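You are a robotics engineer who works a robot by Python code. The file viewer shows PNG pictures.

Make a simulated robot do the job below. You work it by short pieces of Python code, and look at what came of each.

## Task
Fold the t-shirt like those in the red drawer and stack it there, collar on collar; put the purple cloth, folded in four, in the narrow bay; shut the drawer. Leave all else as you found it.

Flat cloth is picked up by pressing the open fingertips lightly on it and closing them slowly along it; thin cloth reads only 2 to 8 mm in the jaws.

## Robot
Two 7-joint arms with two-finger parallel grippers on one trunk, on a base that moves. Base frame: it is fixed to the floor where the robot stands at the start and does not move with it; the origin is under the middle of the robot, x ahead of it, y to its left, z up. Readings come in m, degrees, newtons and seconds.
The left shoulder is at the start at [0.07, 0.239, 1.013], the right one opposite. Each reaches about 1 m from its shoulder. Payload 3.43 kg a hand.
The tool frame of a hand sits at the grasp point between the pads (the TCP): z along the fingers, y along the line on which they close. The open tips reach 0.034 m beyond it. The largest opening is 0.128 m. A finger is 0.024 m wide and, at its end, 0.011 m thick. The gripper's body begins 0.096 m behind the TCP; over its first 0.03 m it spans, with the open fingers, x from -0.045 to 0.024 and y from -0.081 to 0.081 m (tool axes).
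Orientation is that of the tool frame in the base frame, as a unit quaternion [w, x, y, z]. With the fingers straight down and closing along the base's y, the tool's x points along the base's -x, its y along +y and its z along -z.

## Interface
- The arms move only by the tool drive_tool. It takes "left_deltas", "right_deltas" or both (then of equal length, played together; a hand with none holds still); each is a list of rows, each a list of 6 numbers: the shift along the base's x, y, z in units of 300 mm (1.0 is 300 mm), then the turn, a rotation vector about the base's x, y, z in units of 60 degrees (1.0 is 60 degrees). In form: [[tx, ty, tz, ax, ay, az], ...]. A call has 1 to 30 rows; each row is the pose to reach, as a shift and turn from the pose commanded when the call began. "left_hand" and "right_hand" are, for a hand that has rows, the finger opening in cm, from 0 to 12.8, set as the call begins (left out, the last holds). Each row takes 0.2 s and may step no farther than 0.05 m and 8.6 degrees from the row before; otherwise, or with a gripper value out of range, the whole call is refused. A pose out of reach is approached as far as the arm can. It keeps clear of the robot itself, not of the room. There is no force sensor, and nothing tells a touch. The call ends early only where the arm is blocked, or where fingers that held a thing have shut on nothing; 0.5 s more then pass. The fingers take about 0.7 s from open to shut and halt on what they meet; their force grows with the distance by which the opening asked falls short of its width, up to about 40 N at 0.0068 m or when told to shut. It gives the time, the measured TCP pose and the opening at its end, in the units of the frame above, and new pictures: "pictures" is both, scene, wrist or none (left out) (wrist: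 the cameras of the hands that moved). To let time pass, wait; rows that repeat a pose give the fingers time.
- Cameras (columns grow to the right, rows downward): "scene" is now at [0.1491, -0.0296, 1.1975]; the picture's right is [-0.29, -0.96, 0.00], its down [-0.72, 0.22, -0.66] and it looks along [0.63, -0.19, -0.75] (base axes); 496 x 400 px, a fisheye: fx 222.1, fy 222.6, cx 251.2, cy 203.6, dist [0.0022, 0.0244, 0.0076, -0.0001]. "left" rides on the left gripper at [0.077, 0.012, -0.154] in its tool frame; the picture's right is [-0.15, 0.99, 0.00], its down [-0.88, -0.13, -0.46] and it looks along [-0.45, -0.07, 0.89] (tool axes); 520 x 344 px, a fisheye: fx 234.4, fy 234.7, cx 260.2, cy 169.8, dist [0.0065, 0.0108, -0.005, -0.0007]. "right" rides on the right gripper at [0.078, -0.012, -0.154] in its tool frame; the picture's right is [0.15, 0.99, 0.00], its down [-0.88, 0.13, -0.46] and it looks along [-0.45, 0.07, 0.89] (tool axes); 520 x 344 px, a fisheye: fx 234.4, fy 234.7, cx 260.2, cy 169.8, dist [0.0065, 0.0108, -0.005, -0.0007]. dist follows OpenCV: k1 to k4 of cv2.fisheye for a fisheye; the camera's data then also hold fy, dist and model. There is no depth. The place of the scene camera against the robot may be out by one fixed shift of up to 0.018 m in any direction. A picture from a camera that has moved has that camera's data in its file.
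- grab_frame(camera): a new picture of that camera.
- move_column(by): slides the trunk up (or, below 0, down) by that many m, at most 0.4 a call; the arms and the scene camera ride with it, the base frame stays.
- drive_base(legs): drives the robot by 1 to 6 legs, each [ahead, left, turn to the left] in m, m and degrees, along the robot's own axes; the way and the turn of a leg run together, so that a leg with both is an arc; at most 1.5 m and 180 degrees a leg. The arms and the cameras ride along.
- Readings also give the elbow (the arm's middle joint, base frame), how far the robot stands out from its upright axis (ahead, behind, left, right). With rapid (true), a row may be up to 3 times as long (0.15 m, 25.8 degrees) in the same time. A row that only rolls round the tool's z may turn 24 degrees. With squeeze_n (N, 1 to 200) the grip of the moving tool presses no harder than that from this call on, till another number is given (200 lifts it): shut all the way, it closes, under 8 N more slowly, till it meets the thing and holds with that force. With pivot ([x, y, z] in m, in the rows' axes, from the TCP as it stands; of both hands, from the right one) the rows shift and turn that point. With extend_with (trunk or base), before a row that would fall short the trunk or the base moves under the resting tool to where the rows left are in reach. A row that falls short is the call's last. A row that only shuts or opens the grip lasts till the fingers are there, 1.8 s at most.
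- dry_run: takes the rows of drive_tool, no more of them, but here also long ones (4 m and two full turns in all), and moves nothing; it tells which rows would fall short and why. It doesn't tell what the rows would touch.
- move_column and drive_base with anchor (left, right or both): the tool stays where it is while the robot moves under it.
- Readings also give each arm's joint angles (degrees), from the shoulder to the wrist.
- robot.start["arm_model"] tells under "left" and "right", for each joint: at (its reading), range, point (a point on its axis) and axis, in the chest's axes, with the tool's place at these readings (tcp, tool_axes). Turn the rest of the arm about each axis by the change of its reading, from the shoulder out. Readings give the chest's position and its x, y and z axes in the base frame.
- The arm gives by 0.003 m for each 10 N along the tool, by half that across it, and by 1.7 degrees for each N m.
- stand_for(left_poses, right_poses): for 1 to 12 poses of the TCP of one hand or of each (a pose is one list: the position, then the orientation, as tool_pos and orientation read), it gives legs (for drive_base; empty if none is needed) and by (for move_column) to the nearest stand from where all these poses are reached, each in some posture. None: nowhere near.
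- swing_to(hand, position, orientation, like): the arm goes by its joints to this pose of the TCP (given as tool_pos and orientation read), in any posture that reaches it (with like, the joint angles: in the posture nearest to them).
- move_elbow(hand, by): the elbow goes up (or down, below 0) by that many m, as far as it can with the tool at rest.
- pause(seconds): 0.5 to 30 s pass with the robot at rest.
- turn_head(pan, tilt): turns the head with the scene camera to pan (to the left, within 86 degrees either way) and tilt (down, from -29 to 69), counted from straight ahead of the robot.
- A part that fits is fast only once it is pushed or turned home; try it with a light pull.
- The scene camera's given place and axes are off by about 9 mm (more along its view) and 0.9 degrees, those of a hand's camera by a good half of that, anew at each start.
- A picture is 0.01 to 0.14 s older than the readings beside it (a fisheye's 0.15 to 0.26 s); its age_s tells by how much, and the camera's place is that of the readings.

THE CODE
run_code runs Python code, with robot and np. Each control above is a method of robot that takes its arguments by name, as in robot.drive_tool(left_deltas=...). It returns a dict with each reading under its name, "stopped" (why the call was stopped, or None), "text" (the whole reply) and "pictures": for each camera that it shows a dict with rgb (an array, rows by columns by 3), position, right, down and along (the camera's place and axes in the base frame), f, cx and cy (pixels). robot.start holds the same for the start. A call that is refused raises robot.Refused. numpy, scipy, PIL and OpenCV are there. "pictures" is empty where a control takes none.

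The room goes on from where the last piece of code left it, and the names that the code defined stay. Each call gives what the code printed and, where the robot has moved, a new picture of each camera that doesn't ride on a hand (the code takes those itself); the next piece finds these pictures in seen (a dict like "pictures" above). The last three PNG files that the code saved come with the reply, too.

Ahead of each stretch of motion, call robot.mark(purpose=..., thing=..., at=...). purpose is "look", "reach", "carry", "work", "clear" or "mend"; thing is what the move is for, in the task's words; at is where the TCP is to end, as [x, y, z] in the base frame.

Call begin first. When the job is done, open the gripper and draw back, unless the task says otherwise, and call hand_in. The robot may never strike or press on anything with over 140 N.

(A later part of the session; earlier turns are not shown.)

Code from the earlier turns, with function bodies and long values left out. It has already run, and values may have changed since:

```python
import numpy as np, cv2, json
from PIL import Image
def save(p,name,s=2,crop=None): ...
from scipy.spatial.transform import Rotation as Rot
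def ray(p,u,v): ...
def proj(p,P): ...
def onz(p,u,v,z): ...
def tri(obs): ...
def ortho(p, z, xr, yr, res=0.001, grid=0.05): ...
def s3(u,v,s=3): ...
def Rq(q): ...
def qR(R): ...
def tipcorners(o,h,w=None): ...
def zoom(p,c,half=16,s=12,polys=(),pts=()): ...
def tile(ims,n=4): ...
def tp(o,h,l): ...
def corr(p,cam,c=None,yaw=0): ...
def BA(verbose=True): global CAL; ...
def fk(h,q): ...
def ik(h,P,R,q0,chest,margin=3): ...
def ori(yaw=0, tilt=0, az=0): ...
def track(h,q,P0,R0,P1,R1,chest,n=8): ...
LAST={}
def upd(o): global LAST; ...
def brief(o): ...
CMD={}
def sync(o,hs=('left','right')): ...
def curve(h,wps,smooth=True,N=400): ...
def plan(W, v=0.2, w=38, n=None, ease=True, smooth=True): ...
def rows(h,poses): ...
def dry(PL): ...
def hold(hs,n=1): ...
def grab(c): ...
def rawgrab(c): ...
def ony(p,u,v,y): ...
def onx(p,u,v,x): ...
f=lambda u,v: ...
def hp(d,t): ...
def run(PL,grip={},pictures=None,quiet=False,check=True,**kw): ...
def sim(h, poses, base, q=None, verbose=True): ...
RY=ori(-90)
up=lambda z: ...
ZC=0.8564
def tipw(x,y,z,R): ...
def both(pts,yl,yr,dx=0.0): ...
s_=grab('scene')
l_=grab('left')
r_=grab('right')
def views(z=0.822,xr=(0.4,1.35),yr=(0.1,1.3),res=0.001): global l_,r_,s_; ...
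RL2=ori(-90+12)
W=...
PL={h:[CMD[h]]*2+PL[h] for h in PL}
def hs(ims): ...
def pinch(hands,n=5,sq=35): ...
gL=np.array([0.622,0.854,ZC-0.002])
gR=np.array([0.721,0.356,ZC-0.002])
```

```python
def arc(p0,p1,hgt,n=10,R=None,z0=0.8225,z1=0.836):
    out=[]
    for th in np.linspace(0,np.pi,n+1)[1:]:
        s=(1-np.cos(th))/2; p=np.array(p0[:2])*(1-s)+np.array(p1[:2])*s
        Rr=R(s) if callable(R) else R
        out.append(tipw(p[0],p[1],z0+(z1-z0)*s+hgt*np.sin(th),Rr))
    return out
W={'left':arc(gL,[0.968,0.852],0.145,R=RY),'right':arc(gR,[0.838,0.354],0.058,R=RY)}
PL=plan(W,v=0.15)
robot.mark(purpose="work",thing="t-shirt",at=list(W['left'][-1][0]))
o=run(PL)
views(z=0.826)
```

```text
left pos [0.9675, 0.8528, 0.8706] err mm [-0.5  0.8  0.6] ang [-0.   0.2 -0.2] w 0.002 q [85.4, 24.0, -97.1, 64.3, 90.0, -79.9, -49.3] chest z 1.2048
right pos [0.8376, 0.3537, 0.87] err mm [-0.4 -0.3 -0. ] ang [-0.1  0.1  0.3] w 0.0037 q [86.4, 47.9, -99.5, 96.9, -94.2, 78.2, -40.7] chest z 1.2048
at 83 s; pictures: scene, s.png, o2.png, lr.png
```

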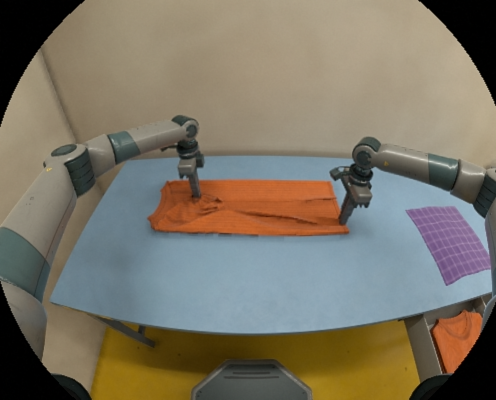

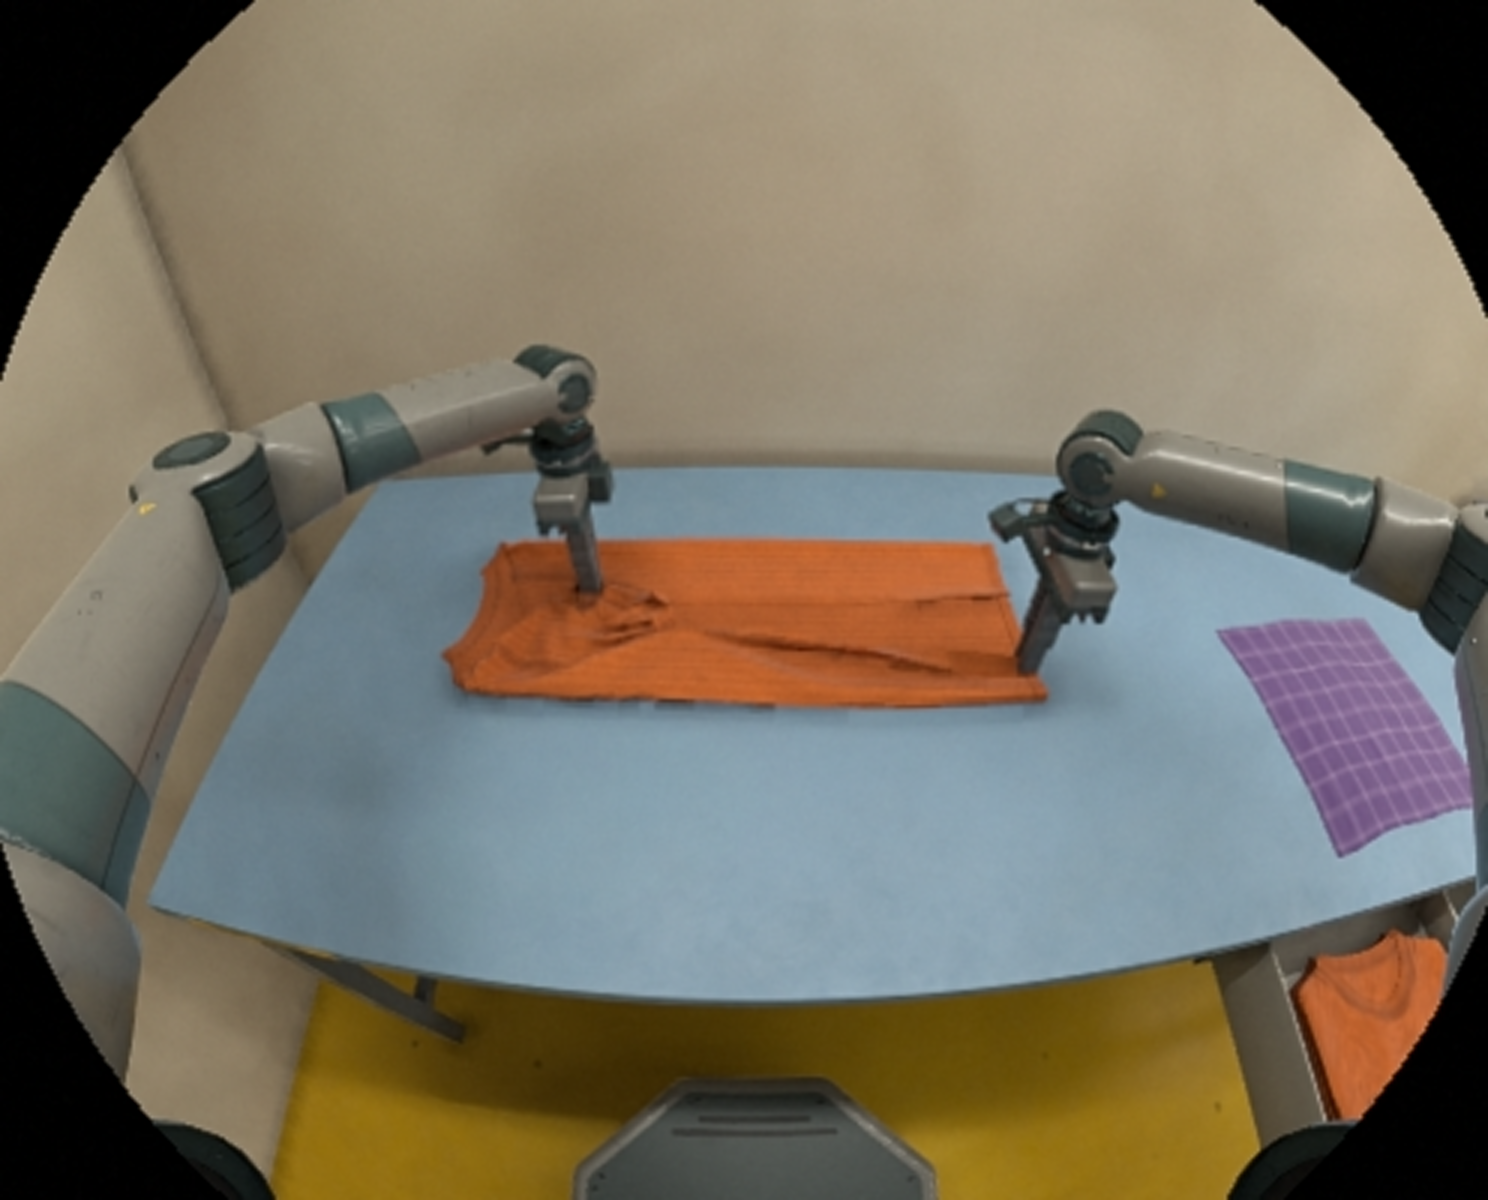

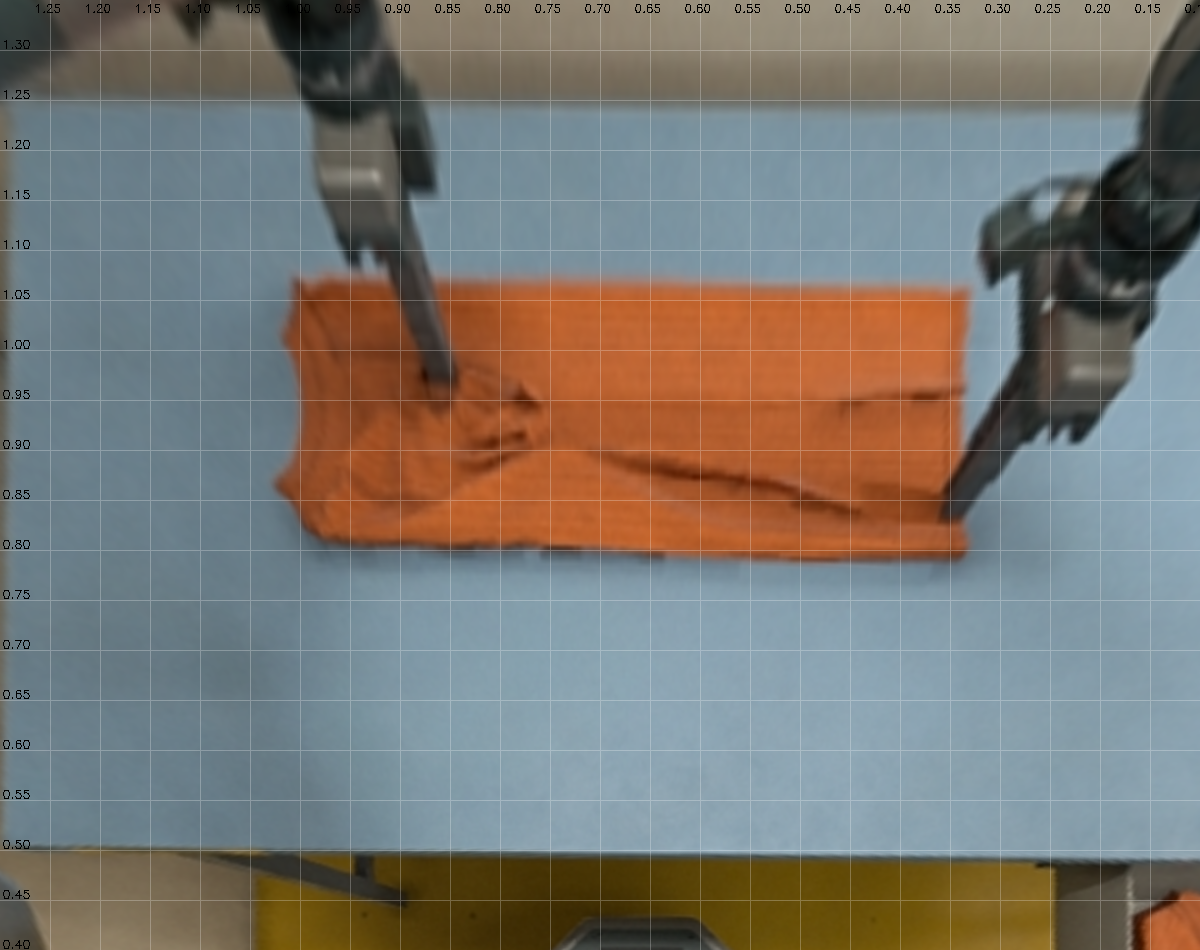

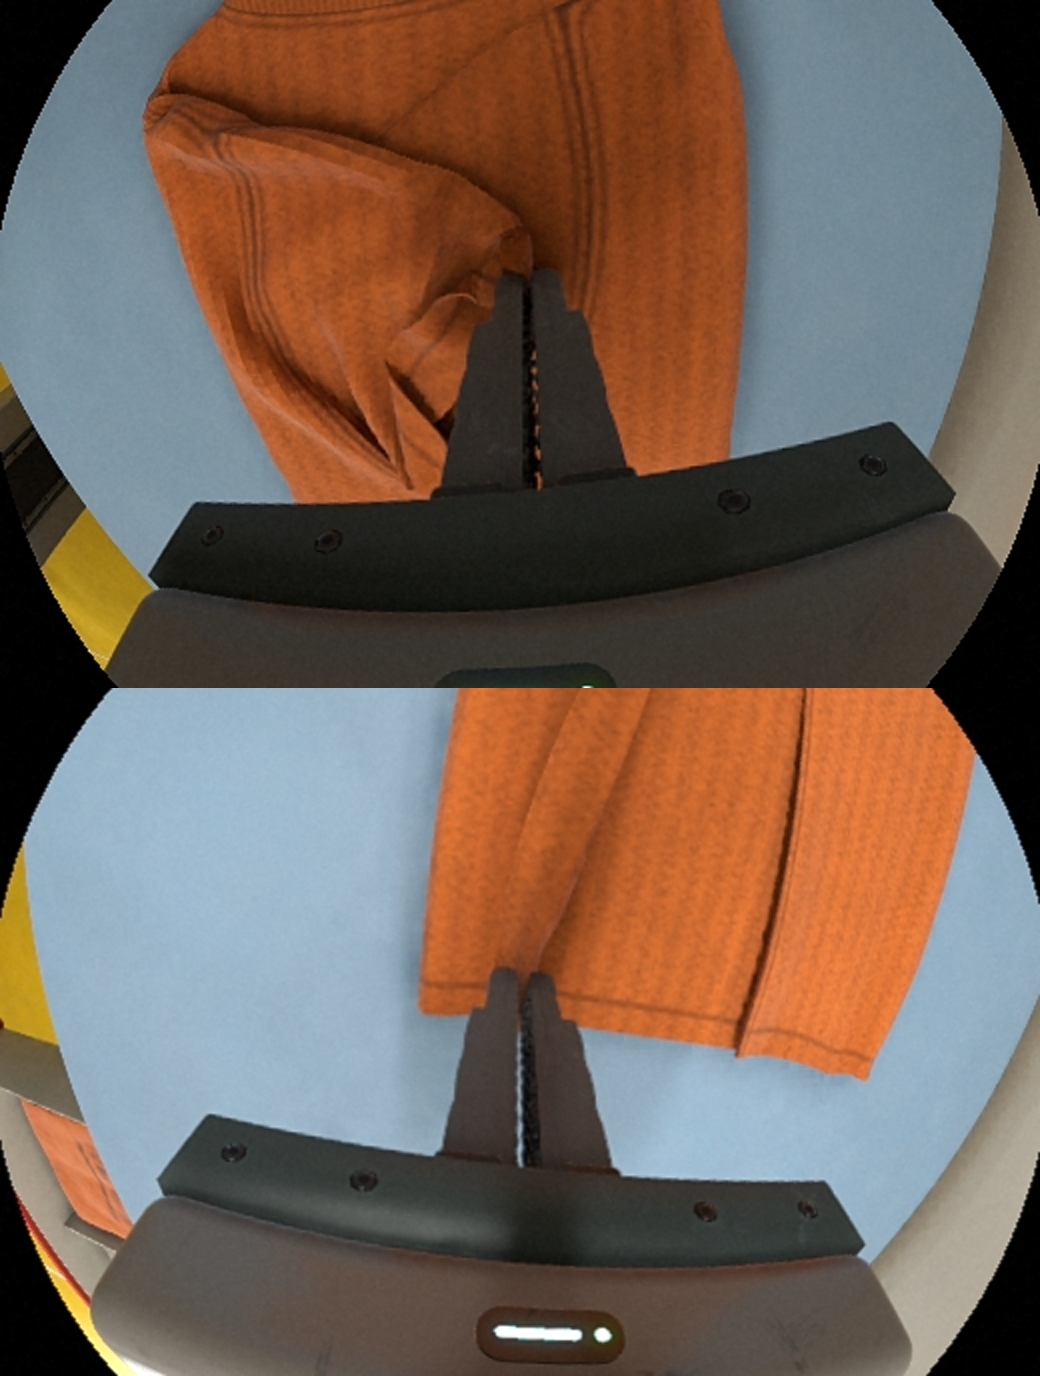

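```python
robot.mark(purpose="clear",thing="t-shirt",at=list(CMD['left'][0]+[0.015,0,0.09]))
W={h:[(CMD[h][0]+[0.006,0,0.02],None),(CMD[h][0]+[0.012,0,0.10],None)] for h in CMD}
PL=plan(W,v=0.15); PL={h:[CMD[h]]*2+PL[h] for h in PL}
o=run(PL,grip={'left':3.5,'right':3.5})
views(z=0.826)
```

```text
left pos [0.9793, 0.8533, 0.9705] err mm [-0.7  1.3  0.5] ang [-0.   0.2 -0.2] w 0.035 q [93.3, 23.5, -95.6, 62.7, 94.6, -87.5, -50.9] chest z 1.2013
right pos [0.8498, 0.3537, 0.9695] err mm [-0.2 -0.3 -0.5] ang [-0.   0.2  0.3] w 0.0348 q [94.4, 47.8, -95.5, 96.1, -87.4, 87.5, -42.3] chest z 1.2013
at 85 s; pictures: scene, s.png, o2.png, lr.png
```

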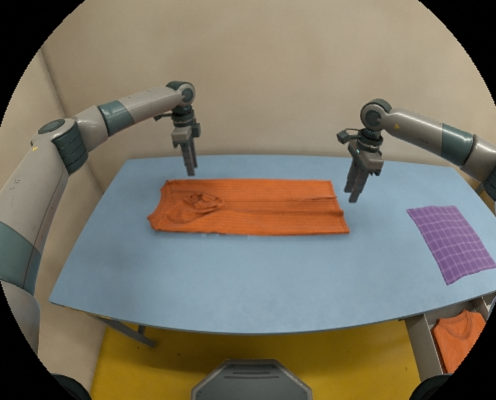

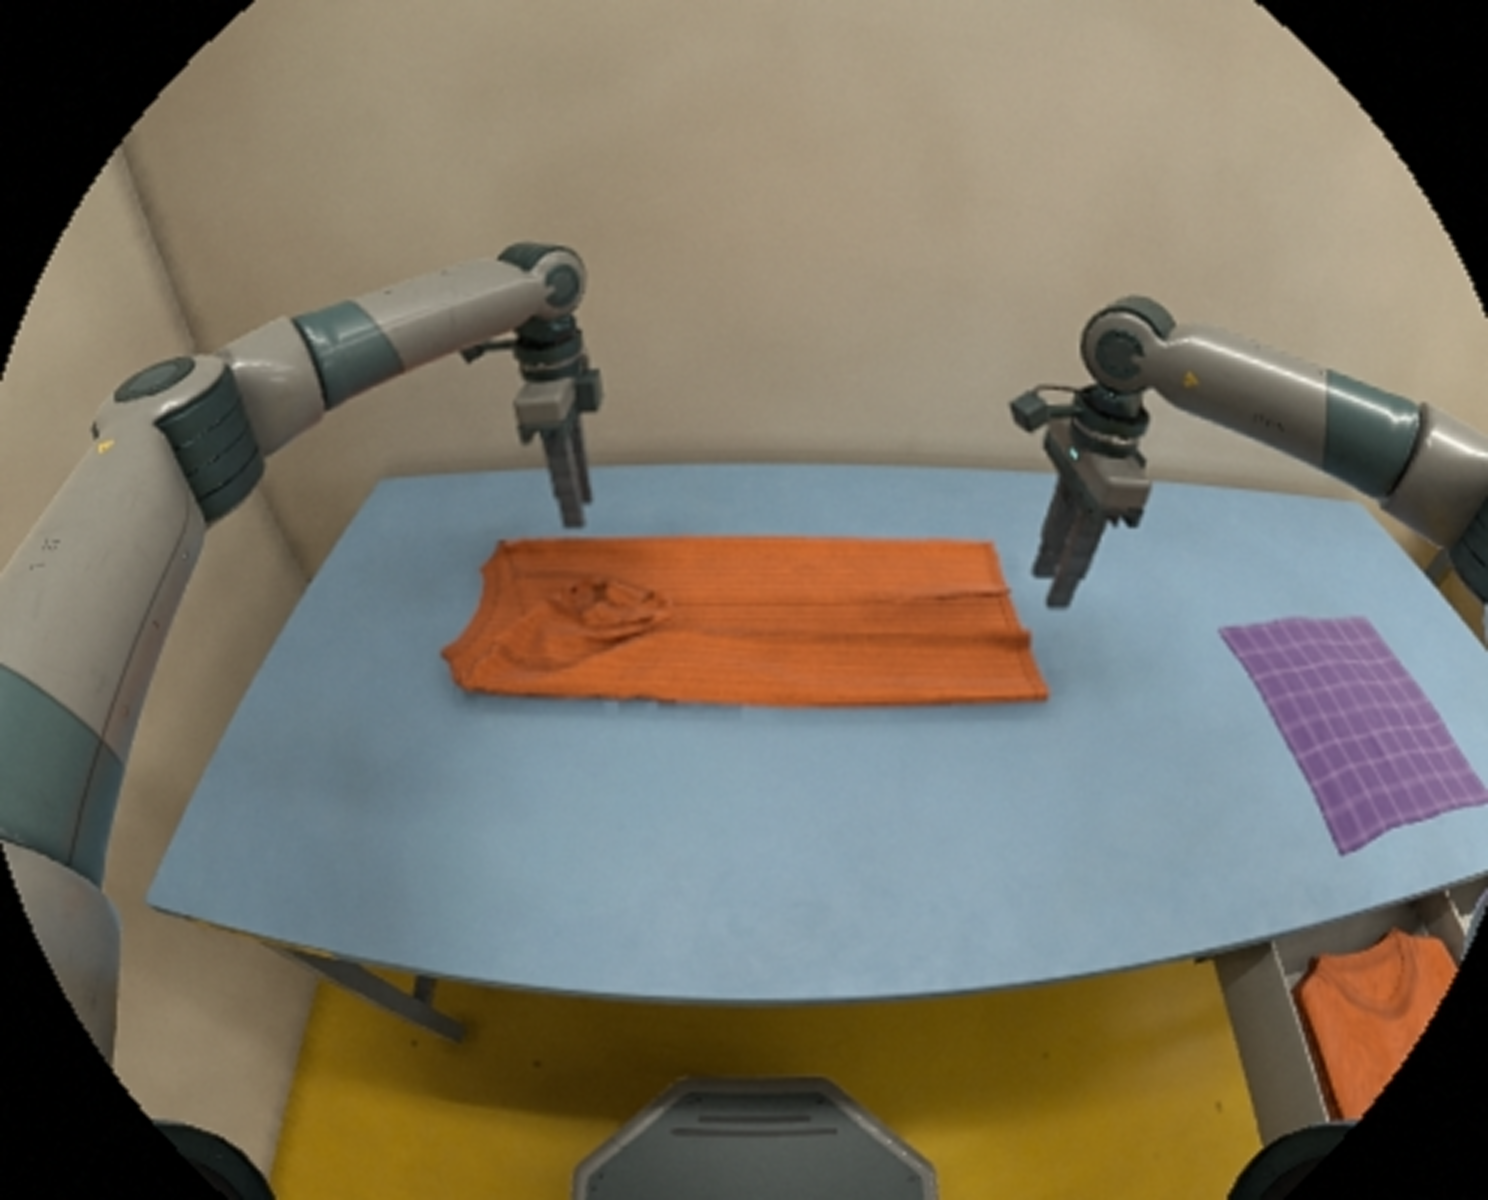

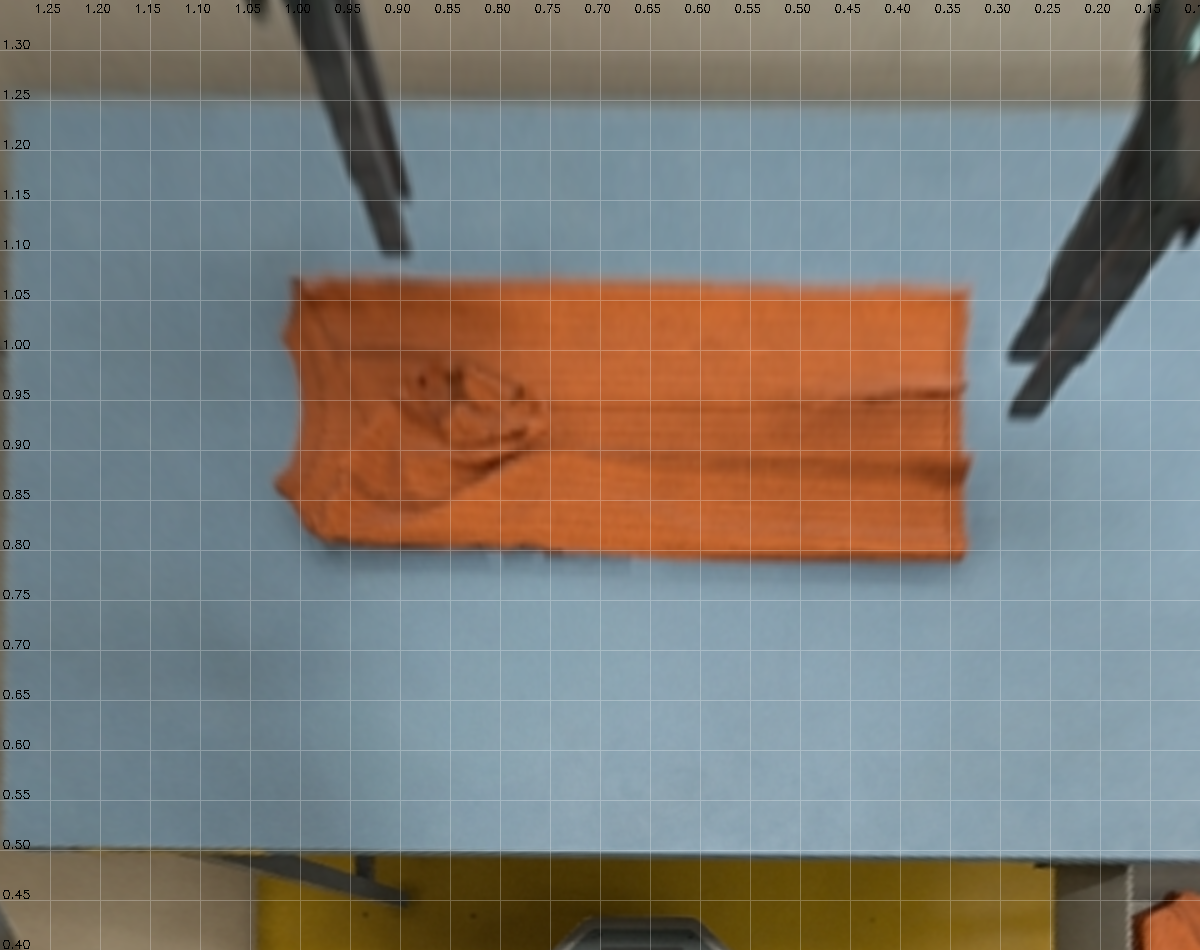

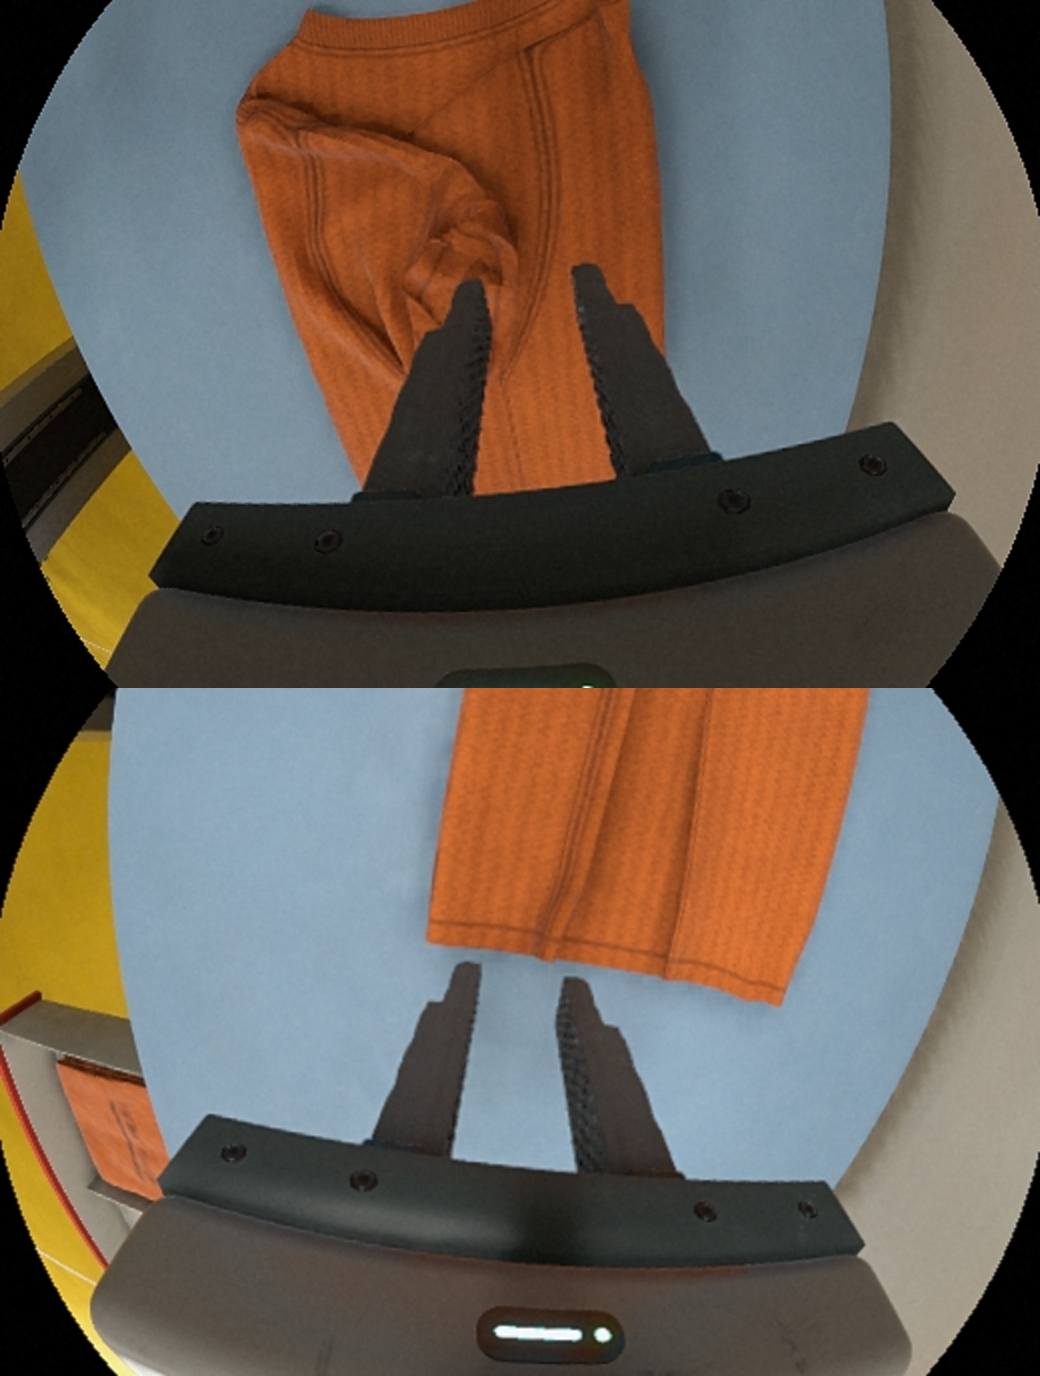

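```python
print('cuff',tri([(s_,*s3(601,585)),(l_,*s3(468,240,2))]))
def emul(W,base):
    # express world waypoints as seen from a planned stand, in the present stand
    b0=LAST['robot x, y, heading']; R0b=Rot.from_euler('z',b0[2],degrees=True); R1b=Rot.from_euler('z',base[2],degrees=True); T=R0b*R1b.inv()
    dz=(LAST['chest position'][2]-base[3]) if len(base)>3 else 0
    return {h:[(T.apply(np.array(P)-[base[0],base[1],0])+[b0[0],b0[1],dz],T*R) for P,R in W[h]] for h in W}
RB=ori(-181)
hL0=np.array([1.028,0.368,ZC]);hR0=np.array([0.815,0.368,ZC])
for base in([0.38,0.62,-10],[0.36,0.64,-20],[0.33,0.60,-10],[0.36,0.58,0]):
    W={'left':[(hL0+up(0.1),RB),(hL0,RB)]+arc(hL0,[1.04,0.93],0.2,R=RB),'right':[(hR0+up(0.1),RB),(hR0,RB)]+arc(hR0,[0.829,0.932],0.2,R=RB)}
    print(base); dry(plan(emul(W,base)))
```

```text
cuff (array([0.9484, 0.8481, 0.8452]), [0.0122, 0.0122])
[0.38, 0.62, -10]
DRY 35 right hand would fall short: row 26, 27, 28, 29, 30 (row 26: joint 2 at its end (1 is at the shoulder); short by 0.015 m and 0.0 degrees; no clear posture reaches the last pose from here; it does with the base 0.0 m ahead and 0.1 to the left; it does with the tool turned by [30.0, 5.0, 0.0] degrees about the base axes; with extend_with the robot looks for a place from which the rows are in reach)
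[0.36, 0.64, -20]
DRY 33 right hand would fall short: row 25, 26, 27, 28, 29, 30 (row 25: joint 2 at its end (1 is at the shoulder); short by 0.042 m and 0.0 degrees; no clear posture reaches the last pose from here; it does with the base 0.0 m ahead and 0.2 to the left; with extend_with the robot looks for a place from which the rows are in reach)
[0.33, 0.6, -10]
DRY 34 right hand would fall short: row 26, 27, 28, 29, 30 (row 26: joint 2 at its end (1 is at the shoulder); short by 0.042 m and 0.0 degrees; no clear posture reaches the last pose from here; it does with the base 0.0 m ahead and 0.2 to the left; with extend_with the robot looks for a place from which the rows are in reach)
[0.36, 0.58, 0]
DRY 37 right hand would fall short: row 27, 28, 29, 30 (row 27: joint 2 at its end (1 is at the shoulder); short by 0.007 m and 0.0 degrees; no clear posture reaches the last pose from here; it does with the base 0.071 m ahead and 0.071 to the left; it does with the tool turned by [15.0, 0.0, 0.0] degrees about the base axes; with extend_with the robot looks for a place from which the rows are in reach)
at 85 s; pictures: scene
```

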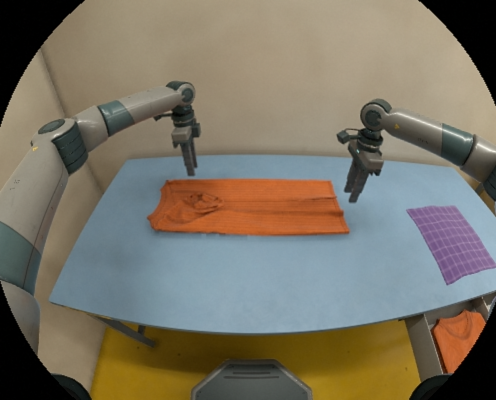

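```python
for base in([0.39,0.68,-5],[0.38,0.66,0],[0.38,0.71,-10],[0.40,0.72,-5]):
    W={'left':[(hL0+up(0.1),RB),(hL0,RB)]+arc(hL0,[1.04,0.93],0.2,R=RB)+[(np.array([1.04,0.975,0.86]),RB),(np.array([1.02,0.8,1.2]),RB)],
       'right':[(hR0+up(0.1),RB),(hR0,RB)]+arc(hR0,[0.829,0.932],0.2,R=RB)+[(np.array([0.84,0.965,0.86]),RB),(np.array([0.82,0.8,1.2]),RB)]}
    print(base); dry(plan(emul(W,base)))
# column's place, from the left hand camera picture taken above the sleeve
print(LAST['stands out'])
```

```text
[0.39, 0.68, -5]
DRY 48 left hand would fall short: row 8, 9, 10, 11, 12 (row 8: joint 2 at its end (1 is at the shoulder); short by 0.005 m and 1.0 degrees; another posture of the arm reaches the last pose; with extend_with the robot looks for a place from which the rows are in reach)
right hand would fall short: row 23, 24, 25 (row 23: joint 2 at its end (1 is at the shoulder); short by 0.027 m and 0.0 degrees; another posture of the arm reaches the last pose; with extend_with the robot looks for a place from which the rows are in reach)
[0.38, 0.66, 0]
DRY 49 left hand would fall short: row 8, 9, 10, 11, 12, 13 (row 8: joint 2 at its end (1 is at the shoulder); short by 0.038 m and 11.0 degrees; another posture of the arm reaches the last pose; with extend_with the robot looks for a place from which the rows are in reach)
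right hand would fall short: row 24 (row 24: joint 2 at its end (1 is at the shoulder); short by 0.005 m and 0.0 degrees; another posture of the arm reaches the last pose; with extend_with the robot looks for a place from which the rows are in reach)
[0.38, 0.71, -10]
DRY 47 left hand would fall short: row 7, 8, 9, 10, 11, 12 (row 7: joint 2 at its end (1 is at the shoulder); short by 0.003 m and 1.0 degrees; another posture of the arm reaches the last pose; with extend_with the robot looks for a place from which the rows are in reach)
right hand would fall short: row 23, 24, 25 (row 23: joint 2 at its end (1 is at the shoulder); short by 0.044 m and 0.0 degrees; another posture of the arm reaches the last pose; with extend_with the robot looks for a place from which the rows are in reach)
[0.4, 0.72, -5]
DRY 49 left hand would fall short: row 8, 9, 10, 11, 12, 13 (row 8: joint 2 at its end (1 is at the shoulder); short by 0.05 m and 13.0 degrees; another posture of the arm reaches the last pose; with extend_with the robot looks for a place from which the rows are in reach)
[0.83, 0.3, 0.46, 0.61]
at 85 s; pictures: scene
```

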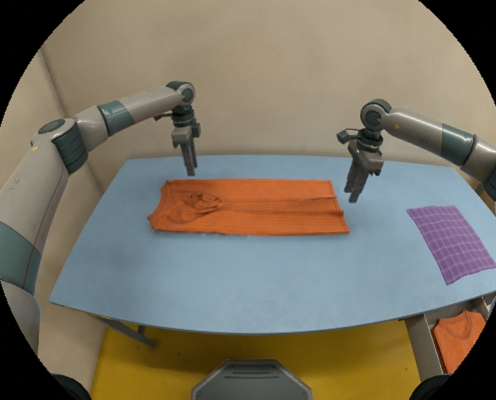

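```python
save(l_,'a.png',6,crop=(105,20,345,230)); save(s_,'b.png',12,crop=(140,172,250,242))
A=[0.33,0.53,-10];B=[0.33,0.83,-10]
W={'left':[(hL0+up(0.1),RB),(hL0,RB),(hL0+[0.003,0.13,0.19],RB)],'right':[(hR0+up(0.1),RB),(hR0,RB),(hR0+[0.003,0.13,0.19],RB)]}
Wa=emul(W,A)
W={'left':[(np.array([1.04,0.93,0.87]),RB),(np.array([1.04,0.975,0.86]),RB),(np.array([1.02,0.8,1.2]),RB)],'right':[(np.array([0.83,0.93,0.87]),RB),(np.array([0.84,0.965,0.86]),RB),(np.array([0.82,0.8,1.2]),RB)]}
Wb=emul(W,B)
dry(plan({h:Wa[h]+Wb[h] for h in Wa}))
```

```text
DRY 37 every row is in reach
at 85 s; pictures: scene, a.png, b.png
```

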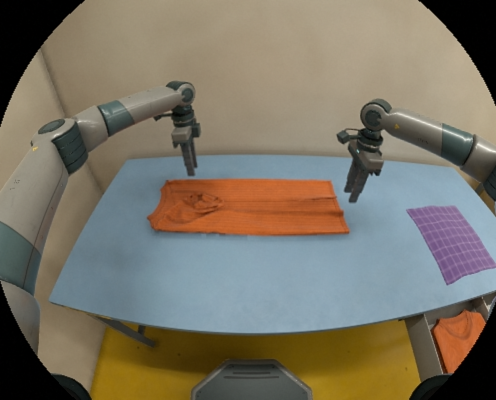

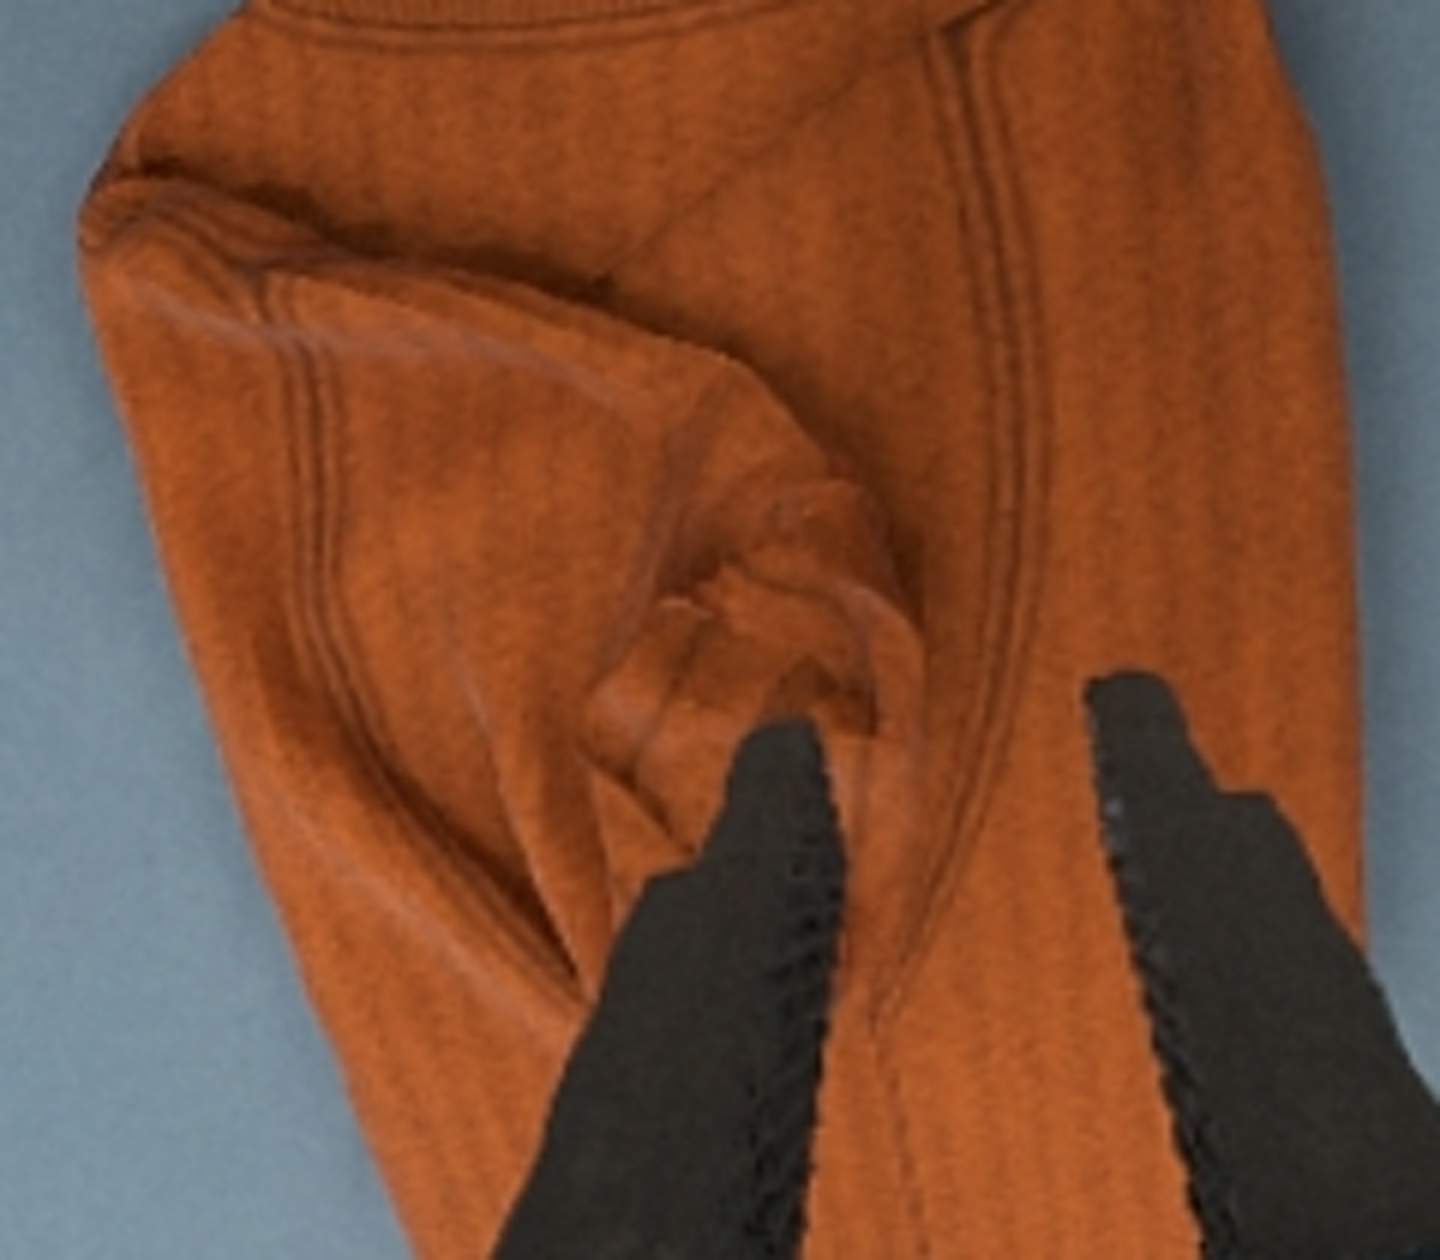

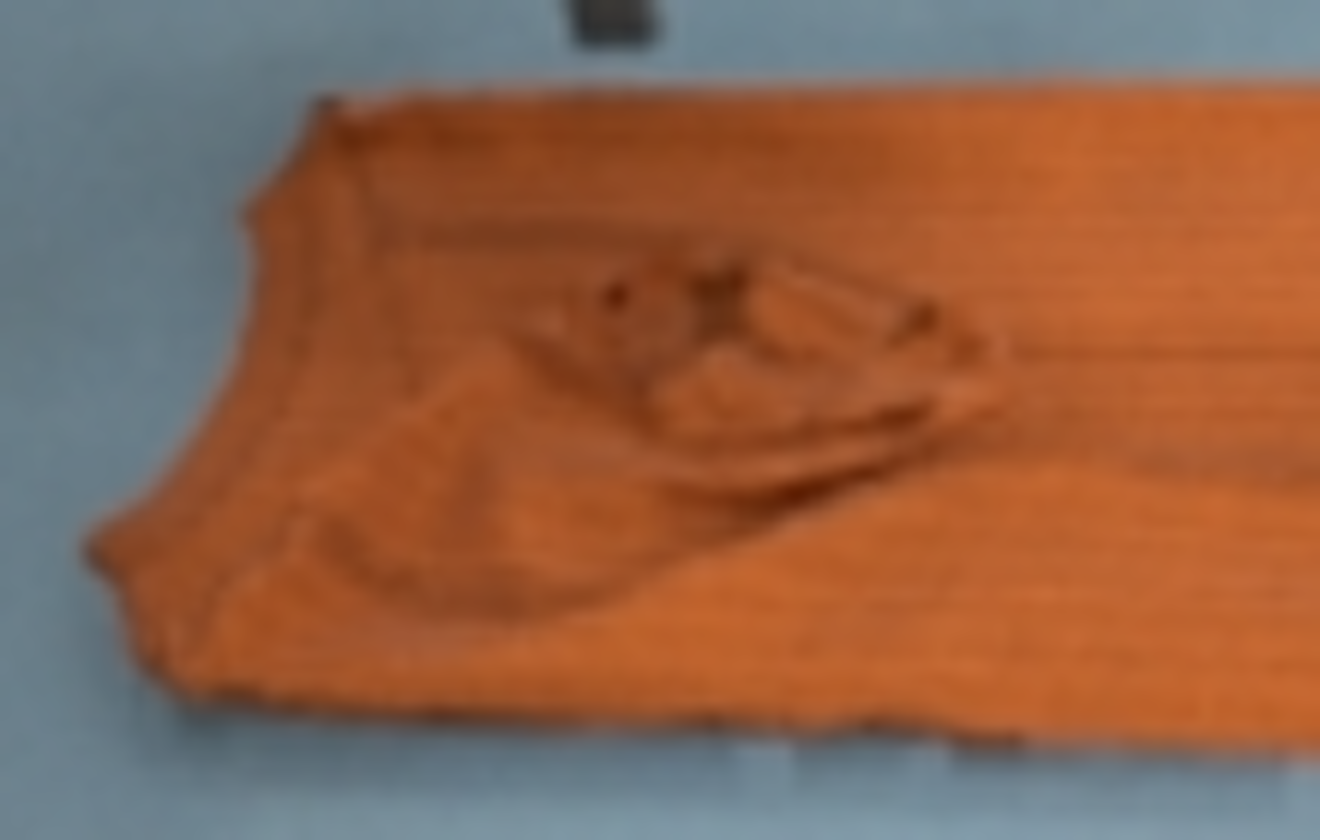

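```python
fa=lambda u,v:(105+s3(u,v,6)[0],20+s3(u,v,6)[1]); fb=lambda u,v:(140+s3(u,v,12)[0],172+s3(u,v,12)[1])
for a_,b_ in [((590,740),(655,430)),((820,660),(720,280)),((860,490),(590,280)),((720,355),(500,345)),((680,603),(650,390)),((130,185),(180,655))]:
    print(tri([(l_,*fa(*a_)),(s_,*fb(*b_))]))
Image.fromarray(hs([ortho(l_,0.835,(0.76,1.1),(0.72,1.05),res=0.0005),ortho(s_,0.835,(0.76,1.1),(0.72,1.05),res=0.0005)])).save('o.png')
```

```text
(array([0.8965, 0.8428, 0.8452]), [0.0064, 0.0064])
(array([0.9519, 0.8423, 0.8452]), [0.0039, 0.0039])
(array([0.9625, 0.8801, 0.8399]), [0.0025, 0.0025])
(array([0.9404, 0.9084, 0.8328]), [0.0004, 0.0004])
(array([0.9218, 0.8583, 0.8315]), [0.0009, 0.0009])
(array([0.8197, 0.9777, 0.8314]), [0.0001, 0.0001])
at 85 s; pictures: o.png
```

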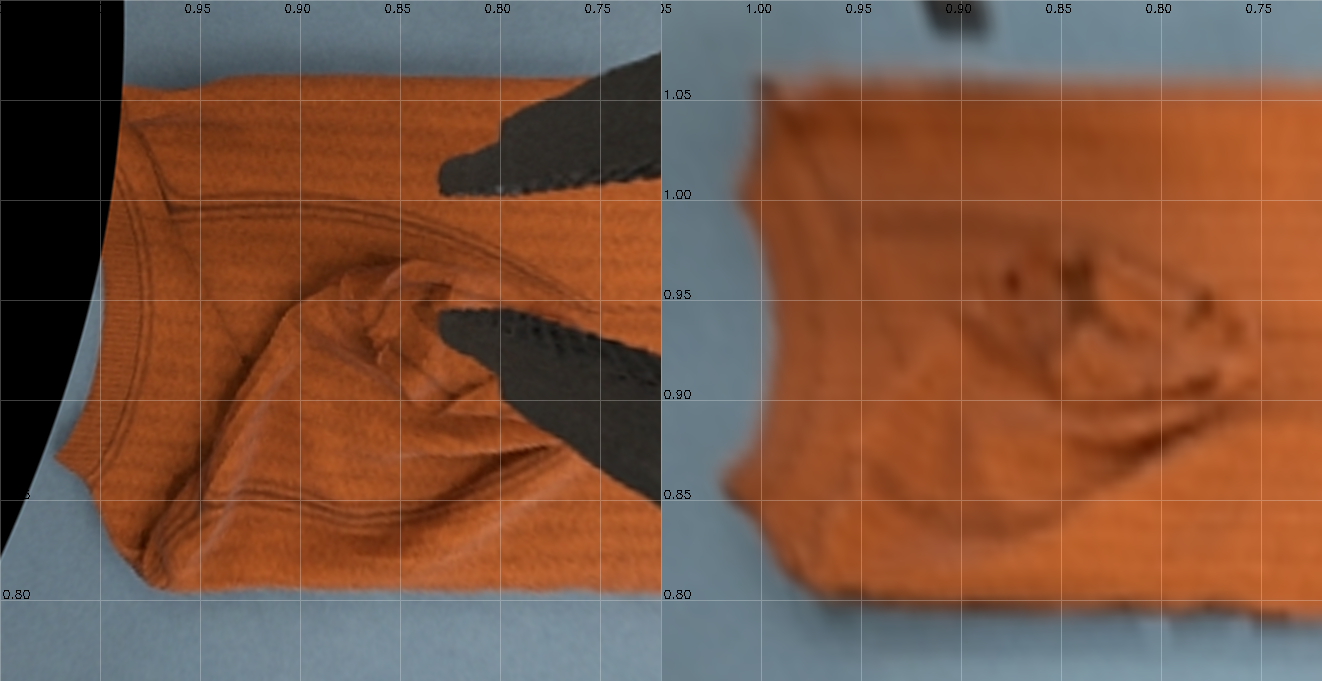

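```python
g=np.array([0.912,0.838,0.8285+0.034])
robot.mark(purpose="mend",thing="t-shirt sleeve",at=list(g))
o=run(plan({'left':[(g+[0.008,0.002,0.04],RY),(g,RY)]},v=0.14),grip={'left':4.5})
l_=grab('left'); save(l_,'a.png',4,crop=(105,20,405,260))
o=run({'left':[CMD['left']]*3},grip={'left':0},squeeze_n=25,check=False)
l_=grab('left'); save(l_,'b.png',4,crop=(105,20,405,260))
```

```text
left pos [0.9116, 0.8392, 0.8635] err mm [-0.4  1.2  1. ] ang [-0.   0.2 -0.2] w 0.0451 q [85.7, 28.7, -99.2, 79.6, 88.2, -78.2, -38.4] chest z 1.2061
left pos [0.9115, 0.8392, 0.8636] err mm [-0.5  1.2  1.1] ang [-0.2  0.2 -0.2] w 0.0043 q [85.6, 28.8, -99.0, 79.7, 88.3, -78.2, -38.6] chest z 1.2061
at 90 s; pictures: scene, a.png, b.png
```

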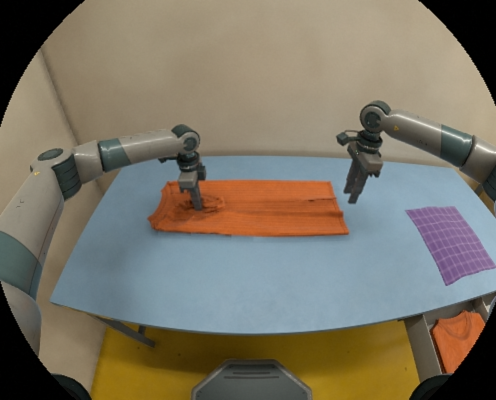

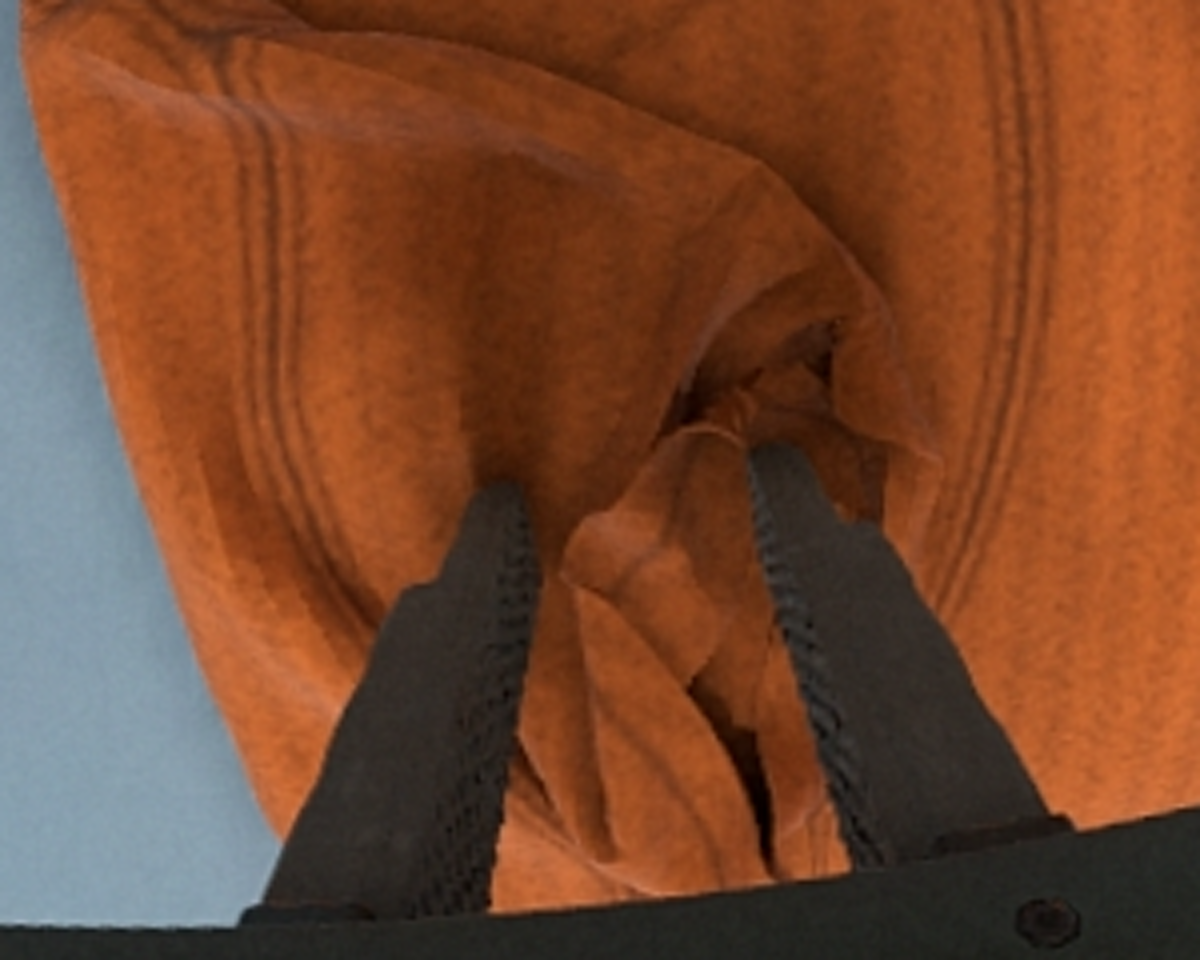

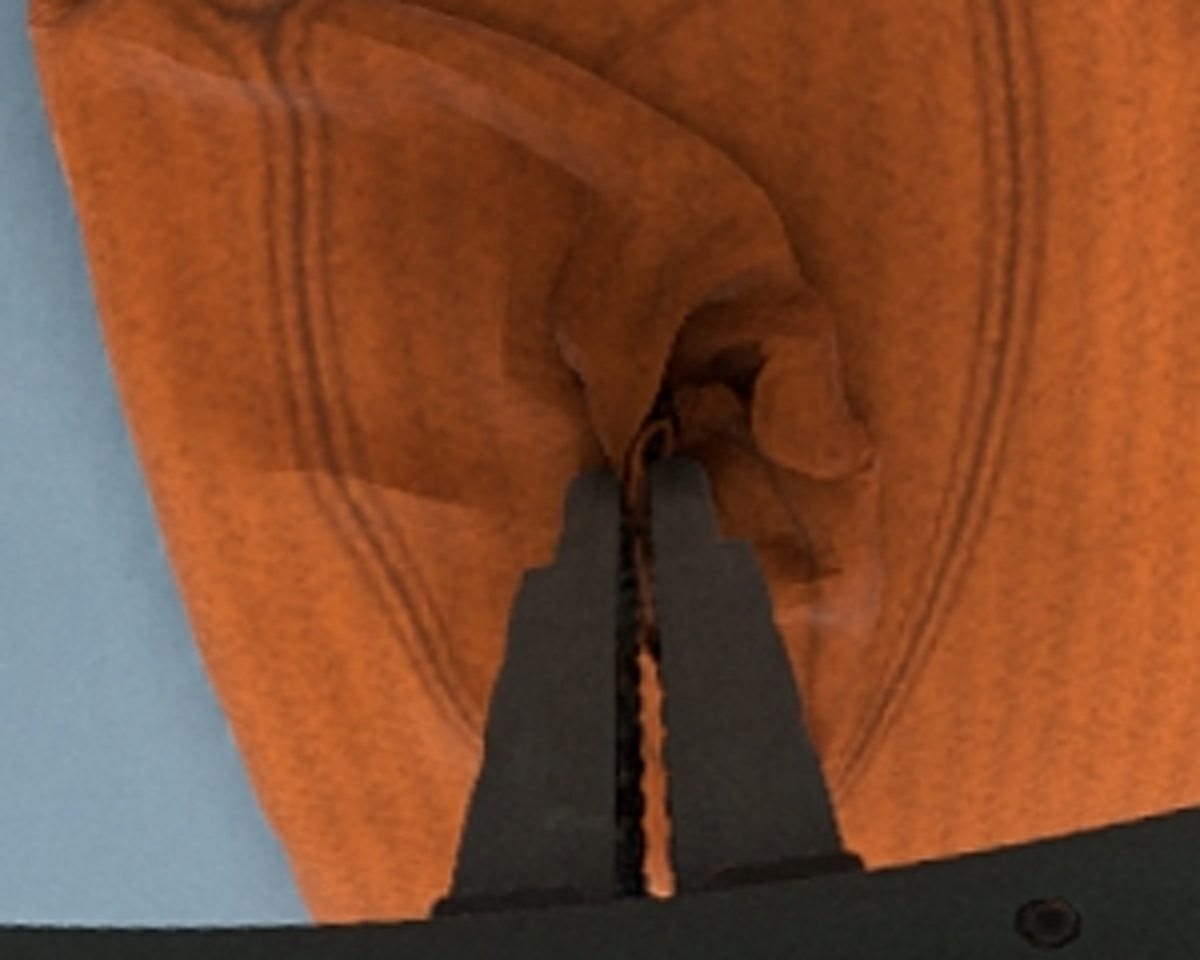

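```python
g=CMD['left'][0].copy()
robot.mark(purpose="mend",thing="t-shirt sleeve",at=list(g+[0.05,0,0]))
PL={'left':[(g+[dx,0.004*dx/0.05,-0.001],RY) for dx in(0.016,0.032,0.046,0.054)]+[(g+[0.056,0.004,0.03],RY),(g+[0.058,0.004,0.07],RY),(g+[0.06,0.004,0.10],RY)]}
o=run(PL,grip={'left':11.0},squeeze_n=200)
views(z=0.826)
save(l_,'a.png',4,crop=(105,20,405,260))
```

```text
left pos [0.9713, 0.8434, 0.9625] err mm [-0.7  1.4  0. ] ang [-0.2 -0.  -0.2] w 0.1103 q [92.2, 23.8, -95.1, 65.3, 93.6, -86.7, -48.6] chest z 1.2043
at 92 s; pictures: scene, o2.png, lr.png, a.png
```

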